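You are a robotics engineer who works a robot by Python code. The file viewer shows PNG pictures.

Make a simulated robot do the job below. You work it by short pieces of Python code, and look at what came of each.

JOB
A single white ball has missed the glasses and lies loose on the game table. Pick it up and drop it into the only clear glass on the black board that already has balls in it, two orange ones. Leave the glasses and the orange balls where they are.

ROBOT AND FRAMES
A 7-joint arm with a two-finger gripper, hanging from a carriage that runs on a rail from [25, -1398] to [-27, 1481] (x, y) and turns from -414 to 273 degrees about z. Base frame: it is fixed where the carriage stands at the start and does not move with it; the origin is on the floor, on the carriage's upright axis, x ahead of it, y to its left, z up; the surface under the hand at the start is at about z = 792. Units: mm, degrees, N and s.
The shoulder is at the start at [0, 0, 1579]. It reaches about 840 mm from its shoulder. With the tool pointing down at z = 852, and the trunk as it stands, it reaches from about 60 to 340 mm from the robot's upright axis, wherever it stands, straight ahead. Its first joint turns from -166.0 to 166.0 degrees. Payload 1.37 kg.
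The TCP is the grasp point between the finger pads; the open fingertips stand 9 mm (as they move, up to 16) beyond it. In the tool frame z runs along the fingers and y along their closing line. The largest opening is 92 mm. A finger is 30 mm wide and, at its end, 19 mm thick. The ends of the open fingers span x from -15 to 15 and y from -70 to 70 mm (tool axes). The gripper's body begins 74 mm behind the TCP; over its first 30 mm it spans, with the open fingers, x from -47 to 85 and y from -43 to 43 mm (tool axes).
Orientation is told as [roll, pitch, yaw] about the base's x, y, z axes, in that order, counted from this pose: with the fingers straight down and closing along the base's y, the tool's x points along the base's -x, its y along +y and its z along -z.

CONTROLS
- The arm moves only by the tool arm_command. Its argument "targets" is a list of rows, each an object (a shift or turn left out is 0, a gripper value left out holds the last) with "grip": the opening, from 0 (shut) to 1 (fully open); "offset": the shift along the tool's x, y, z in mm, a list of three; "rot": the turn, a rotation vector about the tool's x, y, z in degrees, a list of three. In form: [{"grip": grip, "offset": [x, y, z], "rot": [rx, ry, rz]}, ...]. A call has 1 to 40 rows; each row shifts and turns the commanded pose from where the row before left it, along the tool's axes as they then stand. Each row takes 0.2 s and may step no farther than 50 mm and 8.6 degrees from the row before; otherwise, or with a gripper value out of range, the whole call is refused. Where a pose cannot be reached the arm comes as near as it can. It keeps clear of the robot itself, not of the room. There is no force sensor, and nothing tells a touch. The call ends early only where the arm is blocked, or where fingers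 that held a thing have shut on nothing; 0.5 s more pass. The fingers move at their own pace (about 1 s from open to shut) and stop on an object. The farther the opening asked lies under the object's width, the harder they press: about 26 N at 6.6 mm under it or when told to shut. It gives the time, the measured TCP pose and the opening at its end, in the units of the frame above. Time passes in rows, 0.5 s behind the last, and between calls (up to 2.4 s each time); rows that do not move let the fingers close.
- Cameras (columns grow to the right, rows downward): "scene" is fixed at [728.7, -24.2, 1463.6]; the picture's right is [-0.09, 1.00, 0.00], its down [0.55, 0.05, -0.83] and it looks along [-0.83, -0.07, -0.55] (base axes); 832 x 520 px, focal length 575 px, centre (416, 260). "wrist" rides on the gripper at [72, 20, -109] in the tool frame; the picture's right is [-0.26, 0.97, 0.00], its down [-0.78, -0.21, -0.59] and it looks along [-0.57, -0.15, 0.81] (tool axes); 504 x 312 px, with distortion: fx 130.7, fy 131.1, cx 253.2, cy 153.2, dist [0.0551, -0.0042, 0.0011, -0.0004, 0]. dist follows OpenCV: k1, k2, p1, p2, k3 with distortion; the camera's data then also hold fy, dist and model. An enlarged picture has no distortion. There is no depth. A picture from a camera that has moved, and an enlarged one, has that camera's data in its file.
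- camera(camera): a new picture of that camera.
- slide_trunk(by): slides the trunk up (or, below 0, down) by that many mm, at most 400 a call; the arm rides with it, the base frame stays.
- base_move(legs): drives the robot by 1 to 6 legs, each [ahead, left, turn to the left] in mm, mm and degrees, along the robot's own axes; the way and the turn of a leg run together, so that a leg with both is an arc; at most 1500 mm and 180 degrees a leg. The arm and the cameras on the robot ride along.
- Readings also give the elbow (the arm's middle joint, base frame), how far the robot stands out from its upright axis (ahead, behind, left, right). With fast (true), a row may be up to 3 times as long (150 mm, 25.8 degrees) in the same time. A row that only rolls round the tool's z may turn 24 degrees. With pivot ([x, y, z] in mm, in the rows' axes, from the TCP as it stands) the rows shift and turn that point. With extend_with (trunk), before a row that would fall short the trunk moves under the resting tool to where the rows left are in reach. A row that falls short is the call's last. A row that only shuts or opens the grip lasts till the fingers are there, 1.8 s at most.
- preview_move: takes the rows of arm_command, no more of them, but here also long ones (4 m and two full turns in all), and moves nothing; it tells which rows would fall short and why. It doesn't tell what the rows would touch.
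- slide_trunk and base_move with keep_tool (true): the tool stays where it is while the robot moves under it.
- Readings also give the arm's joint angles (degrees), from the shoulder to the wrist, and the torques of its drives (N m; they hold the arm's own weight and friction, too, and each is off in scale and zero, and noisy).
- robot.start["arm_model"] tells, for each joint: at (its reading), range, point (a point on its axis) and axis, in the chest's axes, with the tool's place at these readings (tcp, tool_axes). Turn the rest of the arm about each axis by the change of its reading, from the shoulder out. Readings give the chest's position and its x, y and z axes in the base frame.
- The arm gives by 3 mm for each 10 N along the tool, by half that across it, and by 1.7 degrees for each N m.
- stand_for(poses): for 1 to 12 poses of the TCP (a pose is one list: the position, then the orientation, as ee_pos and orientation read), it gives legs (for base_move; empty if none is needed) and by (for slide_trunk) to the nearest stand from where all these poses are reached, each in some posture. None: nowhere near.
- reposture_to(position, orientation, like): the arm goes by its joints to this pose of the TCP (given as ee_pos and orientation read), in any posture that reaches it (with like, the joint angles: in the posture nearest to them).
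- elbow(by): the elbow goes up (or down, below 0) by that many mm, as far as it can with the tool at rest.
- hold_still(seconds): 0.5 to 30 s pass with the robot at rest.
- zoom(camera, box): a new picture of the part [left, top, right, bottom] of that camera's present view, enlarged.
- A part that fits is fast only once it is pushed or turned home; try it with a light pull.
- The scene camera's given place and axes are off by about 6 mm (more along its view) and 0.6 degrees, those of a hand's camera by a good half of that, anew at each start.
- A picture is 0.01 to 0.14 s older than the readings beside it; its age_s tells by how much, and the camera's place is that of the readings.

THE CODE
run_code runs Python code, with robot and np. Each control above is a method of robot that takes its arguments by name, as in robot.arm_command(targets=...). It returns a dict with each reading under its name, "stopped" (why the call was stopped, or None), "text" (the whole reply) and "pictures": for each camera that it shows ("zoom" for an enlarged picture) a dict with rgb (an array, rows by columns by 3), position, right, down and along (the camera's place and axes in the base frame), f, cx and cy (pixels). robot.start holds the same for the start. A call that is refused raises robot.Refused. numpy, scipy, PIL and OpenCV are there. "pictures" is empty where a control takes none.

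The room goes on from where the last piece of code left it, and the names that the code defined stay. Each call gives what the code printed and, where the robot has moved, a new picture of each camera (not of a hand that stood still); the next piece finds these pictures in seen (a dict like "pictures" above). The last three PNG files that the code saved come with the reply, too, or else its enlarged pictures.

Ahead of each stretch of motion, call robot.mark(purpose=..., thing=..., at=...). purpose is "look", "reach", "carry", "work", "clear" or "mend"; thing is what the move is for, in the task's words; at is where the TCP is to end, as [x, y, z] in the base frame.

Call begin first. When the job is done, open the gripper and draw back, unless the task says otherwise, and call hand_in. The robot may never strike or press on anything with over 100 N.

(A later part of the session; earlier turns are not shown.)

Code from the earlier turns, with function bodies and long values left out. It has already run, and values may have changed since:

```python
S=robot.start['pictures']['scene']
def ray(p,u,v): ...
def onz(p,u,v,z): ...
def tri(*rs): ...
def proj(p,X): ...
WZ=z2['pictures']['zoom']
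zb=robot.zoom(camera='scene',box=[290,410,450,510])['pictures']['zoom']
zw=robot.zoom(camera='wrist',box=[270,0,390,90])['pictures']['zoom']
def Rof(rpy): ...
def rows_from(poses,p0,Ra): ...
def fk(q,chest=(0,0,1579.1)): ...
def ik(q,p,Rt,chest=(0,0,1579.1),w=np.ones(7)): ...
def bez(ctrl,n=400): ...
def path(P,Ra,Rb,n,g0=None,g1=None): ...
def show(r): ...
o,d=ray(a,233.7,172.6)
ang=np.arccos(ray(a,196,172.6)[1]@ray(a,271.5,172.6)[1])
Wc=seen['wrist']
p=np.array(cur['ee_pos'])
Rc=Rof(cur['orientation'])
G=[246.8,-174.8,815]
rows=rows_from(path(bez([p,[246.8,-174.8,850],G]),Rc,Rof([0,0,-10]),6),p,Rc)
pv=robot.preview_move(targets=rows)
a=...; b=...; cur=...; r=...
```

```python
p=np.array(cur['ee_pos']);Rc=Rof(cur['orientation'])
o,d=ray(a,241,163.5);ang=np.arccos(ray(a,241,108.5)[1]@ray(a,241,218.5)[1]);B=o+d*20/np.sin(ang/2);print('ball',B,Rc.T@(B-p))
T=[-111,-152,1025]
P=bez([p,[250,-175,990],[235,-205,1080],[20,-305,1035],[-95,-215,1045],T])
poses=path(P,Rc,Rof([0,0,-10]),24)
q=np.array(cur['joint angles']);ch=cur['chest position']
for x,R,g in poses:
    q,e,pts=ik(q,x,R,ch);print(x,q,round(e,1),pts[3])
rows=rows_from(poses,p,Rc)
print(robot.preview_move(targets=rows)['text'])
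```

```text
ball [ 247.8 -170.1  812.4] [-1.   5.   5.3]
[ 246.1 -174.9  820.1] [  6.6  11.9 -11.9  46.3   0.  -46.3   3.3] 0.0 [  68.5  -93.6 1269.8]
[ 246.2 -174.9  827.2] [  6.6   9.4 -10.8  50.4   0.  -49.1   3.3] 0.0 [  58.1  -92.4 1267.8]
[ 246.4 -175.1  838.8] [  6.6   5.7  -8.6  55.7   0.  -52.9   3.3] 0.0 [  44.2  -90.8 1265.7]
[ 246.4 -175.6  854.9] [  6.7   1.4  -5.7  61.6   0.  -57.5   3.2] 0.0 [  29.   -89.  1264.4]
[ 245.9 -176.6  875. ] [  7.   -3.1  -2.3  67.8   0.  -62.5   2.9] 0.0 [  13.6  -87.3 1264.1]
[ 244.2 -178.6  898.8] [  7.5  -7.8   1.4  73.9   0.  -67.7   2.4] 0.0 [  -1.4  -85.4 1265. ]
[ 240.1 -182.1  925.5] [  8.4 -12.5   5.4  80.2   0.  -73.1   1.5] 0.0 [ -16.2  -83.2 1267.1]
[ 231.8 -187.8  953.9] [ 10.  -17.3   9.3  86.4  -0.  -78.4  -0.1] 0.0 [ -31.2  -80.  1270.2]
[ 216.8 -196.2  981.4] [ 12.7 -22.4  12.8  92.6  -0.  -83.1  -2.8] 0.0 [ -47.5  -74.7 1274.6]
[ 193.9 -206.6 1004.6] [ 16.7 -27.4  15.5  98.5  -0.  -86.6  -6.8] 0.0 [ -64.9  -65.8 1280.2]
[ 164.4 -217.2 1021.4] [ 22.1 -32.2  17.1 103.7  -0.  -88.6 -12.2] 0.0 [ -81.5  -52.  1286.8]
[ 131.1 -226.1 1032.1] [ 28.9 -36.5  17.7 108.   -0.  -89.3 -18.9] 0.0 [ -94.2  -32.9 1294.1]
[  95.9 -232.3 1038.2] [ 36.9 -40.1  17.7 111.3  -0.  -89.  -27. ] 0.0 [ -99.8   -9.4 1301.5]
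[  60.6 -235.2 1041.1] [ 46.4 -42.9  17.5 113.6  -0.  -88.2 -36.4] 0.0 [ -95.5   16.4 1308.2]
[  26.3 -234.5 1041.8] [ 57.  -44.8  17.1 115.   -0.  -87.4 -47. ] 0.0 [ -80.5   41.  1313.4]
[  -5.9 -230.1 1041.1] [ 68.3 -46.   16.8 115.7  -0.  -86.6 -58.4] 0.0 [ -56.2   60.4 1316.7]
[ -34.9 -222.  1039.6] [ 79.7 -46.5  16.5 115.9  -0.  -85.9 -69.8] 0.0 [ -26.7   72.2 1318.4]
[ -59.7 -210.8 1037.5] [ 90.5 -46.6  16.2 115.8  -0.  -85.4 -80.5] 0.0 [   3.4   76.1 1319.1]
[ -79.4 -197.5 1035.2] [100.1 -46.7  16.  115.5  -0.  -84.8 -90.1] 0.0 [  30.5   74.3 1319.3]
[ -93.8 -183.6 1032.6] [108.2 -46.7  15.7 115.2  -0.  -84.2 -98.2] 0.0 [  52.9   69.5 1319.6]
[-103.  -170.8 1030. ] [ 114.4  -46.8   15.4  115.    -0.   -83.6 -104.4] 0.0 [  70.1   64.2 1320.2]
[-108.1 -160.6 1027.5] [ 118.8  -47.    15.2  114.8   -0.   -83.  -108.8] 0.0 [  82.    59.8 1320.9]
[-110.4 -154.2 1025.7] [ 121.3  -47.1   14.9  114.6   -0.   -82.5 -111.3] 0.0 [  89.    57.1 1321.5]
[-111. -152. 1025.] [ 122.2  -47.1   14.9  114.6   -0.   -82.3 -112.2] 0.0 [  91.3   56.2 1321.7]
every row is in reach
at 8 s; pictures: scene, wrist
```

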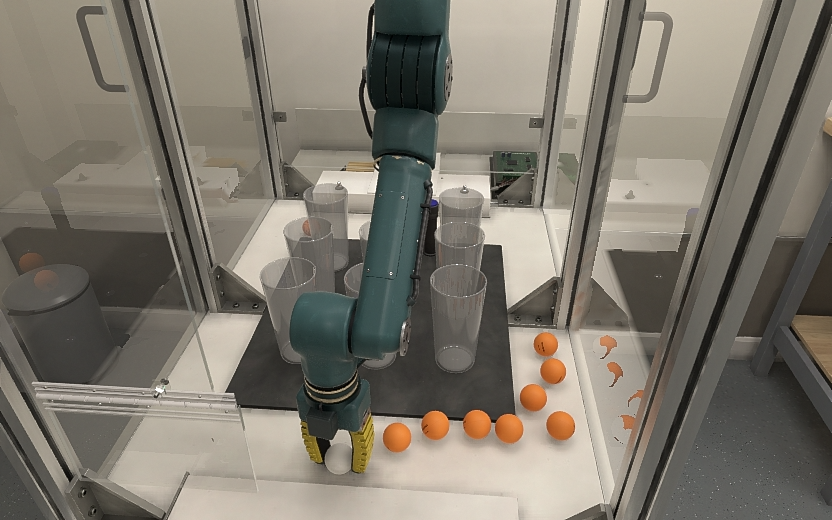

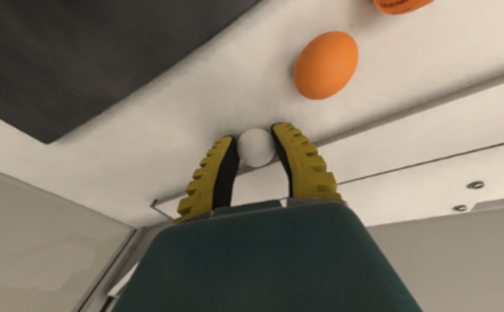

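```python
T=[-111,-156,1020]
P=bez([p,[250,-175,990],[235,-205,1075],[20,-300,1030],[-95,-215,1040],T])
rows=rows_from(path(P,Rc,Rof([0,0,-10]),23),p,Rc)
robot.mark(purpose='carry',thing='white ball to the clear glass with two orange balls',at=[-111,-156,984])
r=robot.arm_command(targets=rows);show(r);cur=r
a=robot.zoom(camera='wrist',box=[170,50,340,180])['pictures']['zoom']
b=robot.zoom(camera='scene',box=[290,140,480,320])['pictures']['zoom']
```

```text
time_s: 12.9
ee_pos: [-111.6, -155.6, 1017.1]
orientation: [0.0, -0.1, -9.7]
finger_gap: 35.8
joint angles: [122.0, -41.8, 7.2, 116.9, 0.1, -82.4, -112.2]
joint torques: [-0.37, -2.05, 4.74, 6.17, -1.3, 0.06, -0.01]
elbow: [89.4, 53.6, 1315.0]
joints allow a turn about the tool's z of: [280.0, -60.0]
trunk travel left (down, up): [-618.0, 42.0]
robot x, y, heading: [2.5, -82.6, -0.1]
stands out: [247.0, 209.0, 209.0, 145.0]
chest position: [2.0, -85.9, 1578.3]
chest axes: [[1.0, 0.0, 0.0], [0.0, 1.0, 0.0], [0.0, 0.0, 1.0]]
at 13 s; pictures: scene, wrist, 030_zoom.png, 031_zoom.png
```

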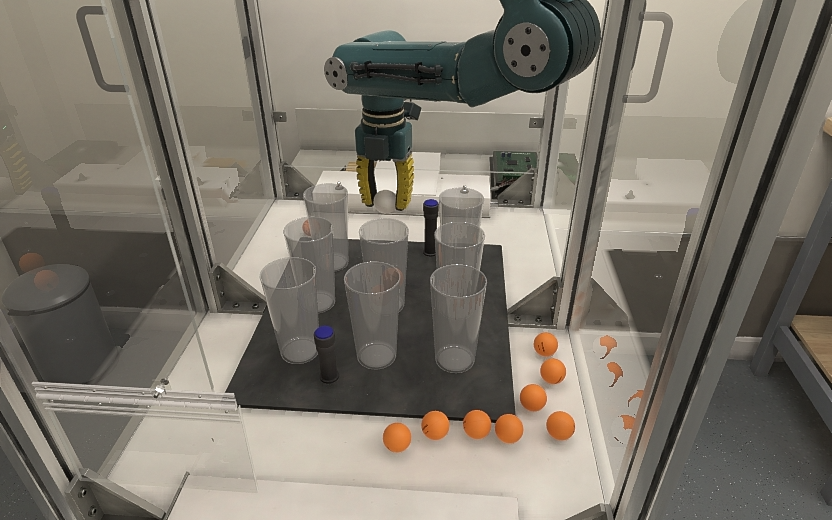

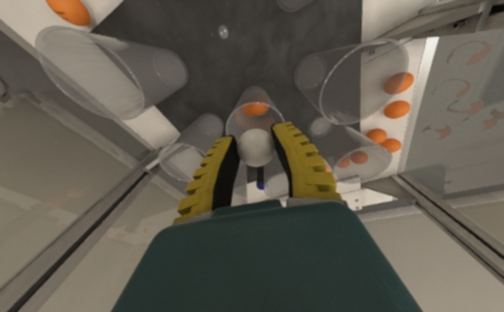

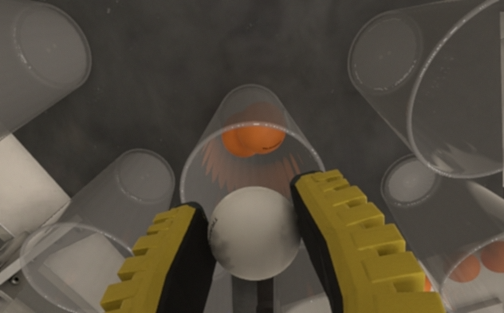

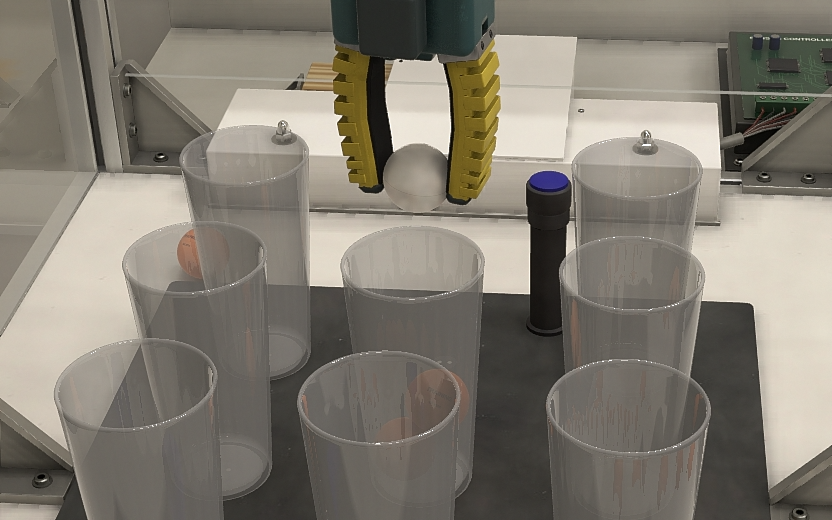

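```python
from scipy.optimize import least_squares
wp=[(182,195),(187,168),(200,146),(222,130),(252,123),(280,128),(303,141),(322,168)]
sp=[(341,263),(484,261),(414,226),(412,298)]
def res(v):
    return [np.linalg.norm(onz(c,*u,v[2])[:2]-v[:2])-v[3] for c,L in((a,wp),(b,sp)) for u in L]
s=least_squares(res,[-112,-152,960,42]);print(s.x,s.fun)
Bt=tri(ray(a,254.5,233),ray(b,416,177.5));print(Bt)
p=np.array(cur['ee_pos']);Rc=Rof(cur['orientation'])
o,d=ray(a,254.5,233);ang=np.arccos(ray(a,254.5,186)[1]@ray(a,254.5,280)[1]);B=o+d*20/np.sin(ang/2);print('ball',B,Rc.T@(B-p))
```

```text
[-102.4 -154.3  966.    40.6] [ 1.   0.4  0.7  0.5 -0.2 -1.3 -2.1 -3.1 -2.3  4.8  0.7  1. ]
(array([-113.2, -150.5, 1015.9]), [np.float64(1.8494356086553785), np.float64(1.8494356086554995)])
ball [-109.4 -153.9 1010.1] [-1.9  2.1  7. ]
at 13 s; pictures: none, as the robot has not moved
```

```python
for rad in (41,42.5):
    s=least_squares(lambda v:[np.linalg.norm(onz(a,*u,v[2])[:2]-v[:2])-rad for u in wp],[-112,-152,960]);print(rad,s.x,s.fun)
o,d=ray(b,416,177.5);off=B-(o+d*((B-o)@d));print('scene offset',off)
b2=dict(b);b2['position']=b['position']+off
s=least_squares(lambda v:[np.linalg.norm(onz(c,*u,v[2])[:2]-v[:2])-v[3] for c,L in((a,wp),(b2,sp)) for u in L],[-112,-152,960,42]);print(s.x,s.fun)
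print('base edge',onz(a,251,84,800))
a2=robot.zoom(camera='wrist',box=[210,80,300,145])['pictures']['zoom']
```

```text
41 [-100.5 -157.5  958.2] [ 0.3 -0.5 -0.   0.2  0.2 -0.1 -0.1  0. ]
42.5 [ -97.5 -158.7  952.1] [ 0.3 -0.5 -0.   0.2  0.2 -0.1 -0.1  0. ]
scene offset [ 3.7 -5.2 -5.4]
[-100.4 -157.   959.7   41.3] [ 0.1 -0.4  0.1  0.3  0.2 -0.4 -0.6 -0.9 -0.1  1.4  0.1  0.1]
base edge [-130.1 -144.1  800. ]
at 13 s; pictures: 033_zoom.png
```

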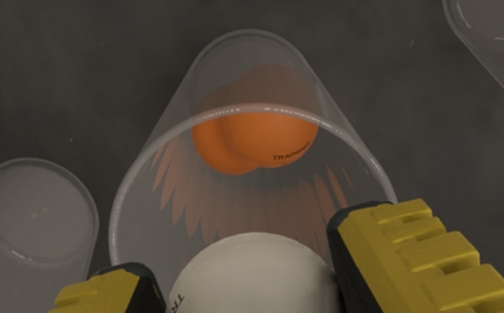

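```python
D=p+np.array([8.5,-3,-32])
rows=rows_from(path(bez([p,D]),Rc,Rc,4),p,Rc)
robot.mark(purpose='carry',thing='white ball into the clear glass with two orange balls',at=D.tolist())
r=robot.arm_command(targets=rows);show(r);cur=r
if r['stopped'] is None and np.linalg.norm(np.array(r['ee_pos'])-D)<6:
    robot.mark(purpose='clear',thing='white ball',at=D.tolist())
    r=robot.arm_command(targets=[{'grip':0.65}]);show(r);cur=r
a=robot.zoom(camera='wrist',box=[170,50,340,180])['pictures']['zoom']
b=robot.zoom(camera='scene',box=[290,140,480,320])['pictures']['zoom']
```

```text
time_s: 14.2
ee_pos: [-103.8, -157.3, 986.5]
orientation: [0.1, -0.1, -9.7]
finger_gap: 35.8
joint angles: [117.7, -40.3, 4.8, 111.8, 0.1, -76.4, -107.9]
joint torques: [0.51, -1.94, 4.4, 6.39, -1.09, 0.04, -0.04]
elbow: [79.5, 57.5, 1315.1]
joints allow a turn about the tool's z of: [280.0, -60.0]
trunk travel left (down, up): [-618.0, 42.0]
robot x, y, heading: [2.5, -82.6, -0.1]
stands out: [247.0, 199.0, 215.0, 144.0]
chest position: [1.9, -85.9, 1578.3]
chest axes: [[1.0, 0.0, 0.0], [0.0, 1.0, 0.0], [0.0, 0.0, 1.0]]
time_s: 14.7
ee_pos: [-103.8, -157.2, 986.3]
orientation: [0.1, -0.1, -9.7]
finger_gap: 61.1
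joint angles: [117.7, -40.3, 4.8, 111.8, 0.1, -76.4, -107.9]
joint torques: [0.41, -2.03, 4.86, 6.34, -1.16, -0.05, -0.05]
elbow: [79.5, 57.5, 1315.1]
joints allow a turn about the tool's z of: [280.0, -60.0]
trunk travel left (down, up): [-618.0, 42.0]
robot x, y, heading: [2.5, -82.6, -0.1]
stands out: [247.0, 199.0, 215.0, 144.0]
chest position: [1.9, -85.9, 1578.3]
chest axes: [[1.0, 0.0, 0.0], [0.0, 1.0, 0.0], [0.0, 0.0, 1.0]]
at 15 s; pictures: scene, wrist, 036_zoom.png, 037_zoom.png
```

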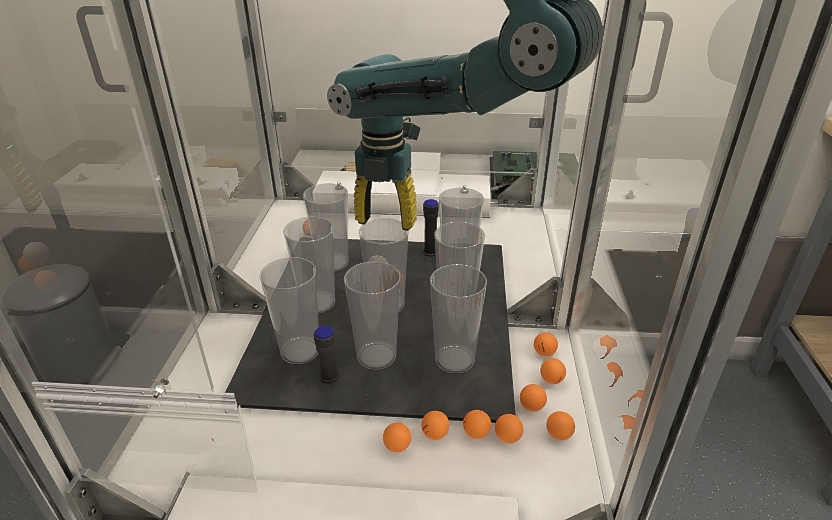

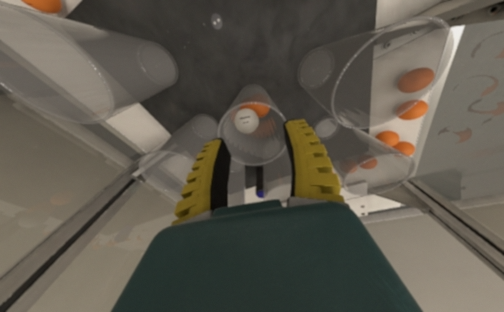

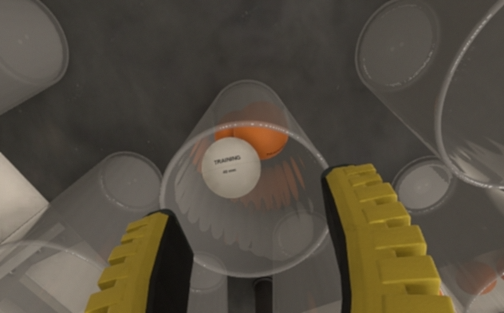

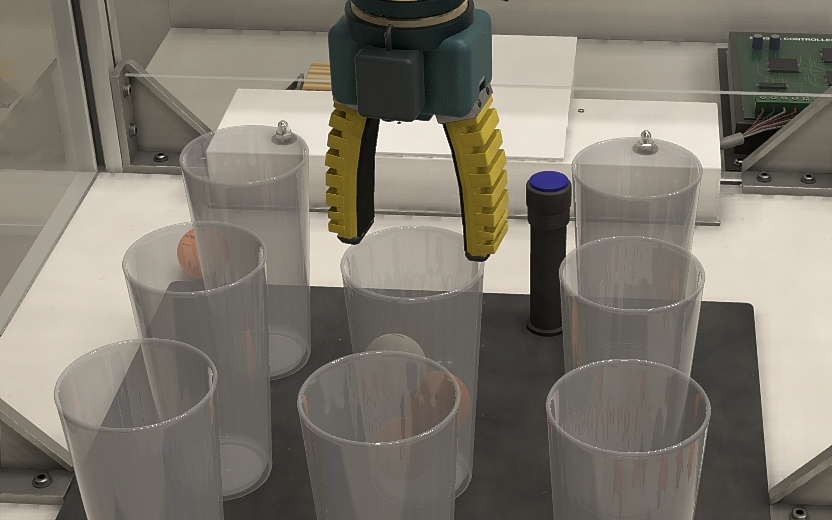

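```python
p=np.array(cur['ee_pos']);Rc=Rof(cur['orientation'])
E=p+np.array([-15,-35,120])
rows=rows_from(path(bez([p,p+[0,0,60],E]),Rc,Rc,6,0.65,1.0),p,Rc)
q,e,pts=ik(np.array(cur['joint angles']),E,Rc,cur['chest position']);print(q,e,pts[3])
pv=robot.preview_move(targets=rows);print(pv['text'])
if 'every row' in pv['text'] and pts[3][1]<85:
    robot.mark(purpose='clear',thing='clear glass with the white ball',at=E.tolist())
    r=robot.arm_command(targets=rows);show(r);cur=r
b=robot.zoom(camera='scene',box=[240,160,530,400])['pictures']['zoom']
```

```text
[ 116.7  -45.6   21.5  124.3    0.1 -100.3 -107. ] 0.001289306739798192 [  66.2   42.1 1312.7]
every row is in reach
time_s: 16.5
ee_pos: [-118.2, -194.3, 1105.4]
orientation: [0.1, -0.1, -9.8]
finger_gap: 91.8
joint angles: [116.0, -42.4, 16.2, 126.8, 0.1, -100.7, -106.1]
joint torques: [0.95, 0.0, 6.46, 6.68, -1.16, -0.07, -0.12]
elbow: [66.0, 44.3, 1310.7]
joints allow a turn about the tool's z of: [270.0, -60.0]
trunk travel left (down, up): [-618.0, 42.0]
robot x, y, heading: [2.5, -82.6, -0.1]
stands out: [247.0, 214.0, 196.0, 180.0]
chest position: [1.9, -85.9, 1578.3]
chest axes: [[1.0, 0.0, 0.0], [0.0, 1.0, 0.0], [0.0, 0.0, 1.0]]
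at 16 s; pictures: scene, wrist, 041_zoom.png
```

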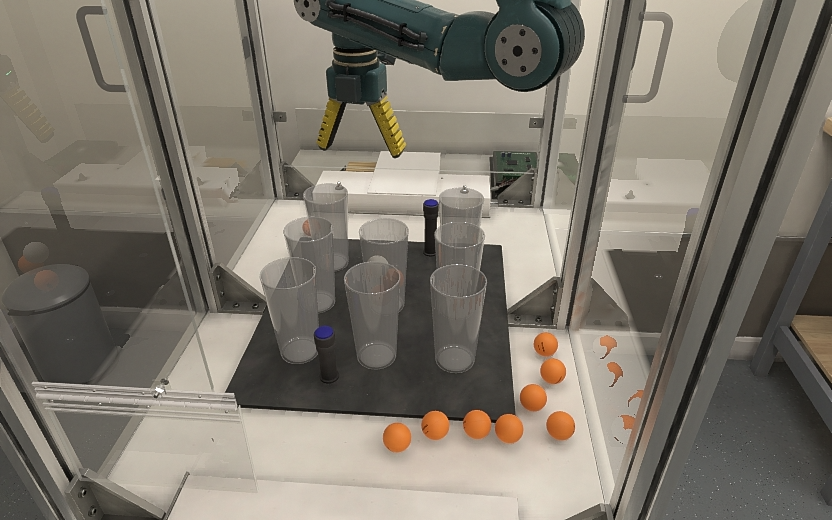

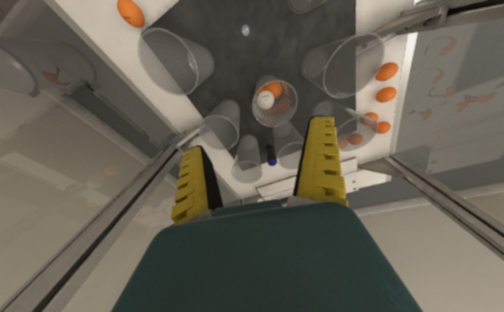

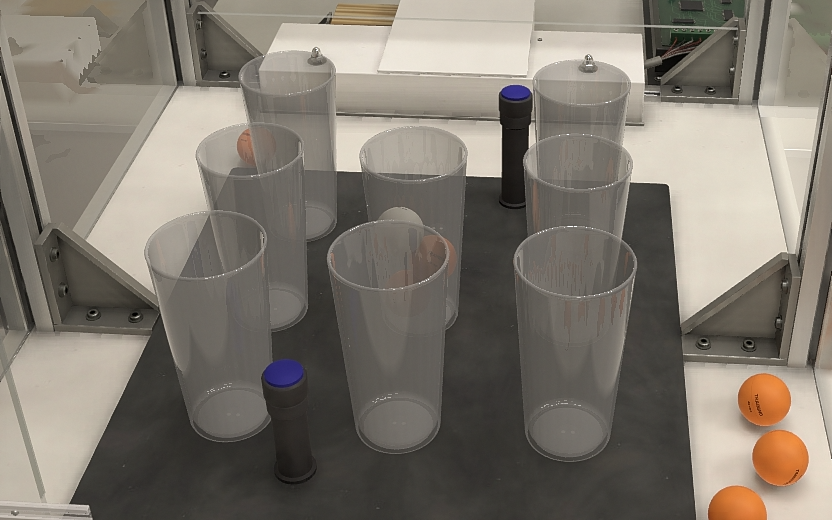

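Request:
hand_in()

```text
Handed in.
```

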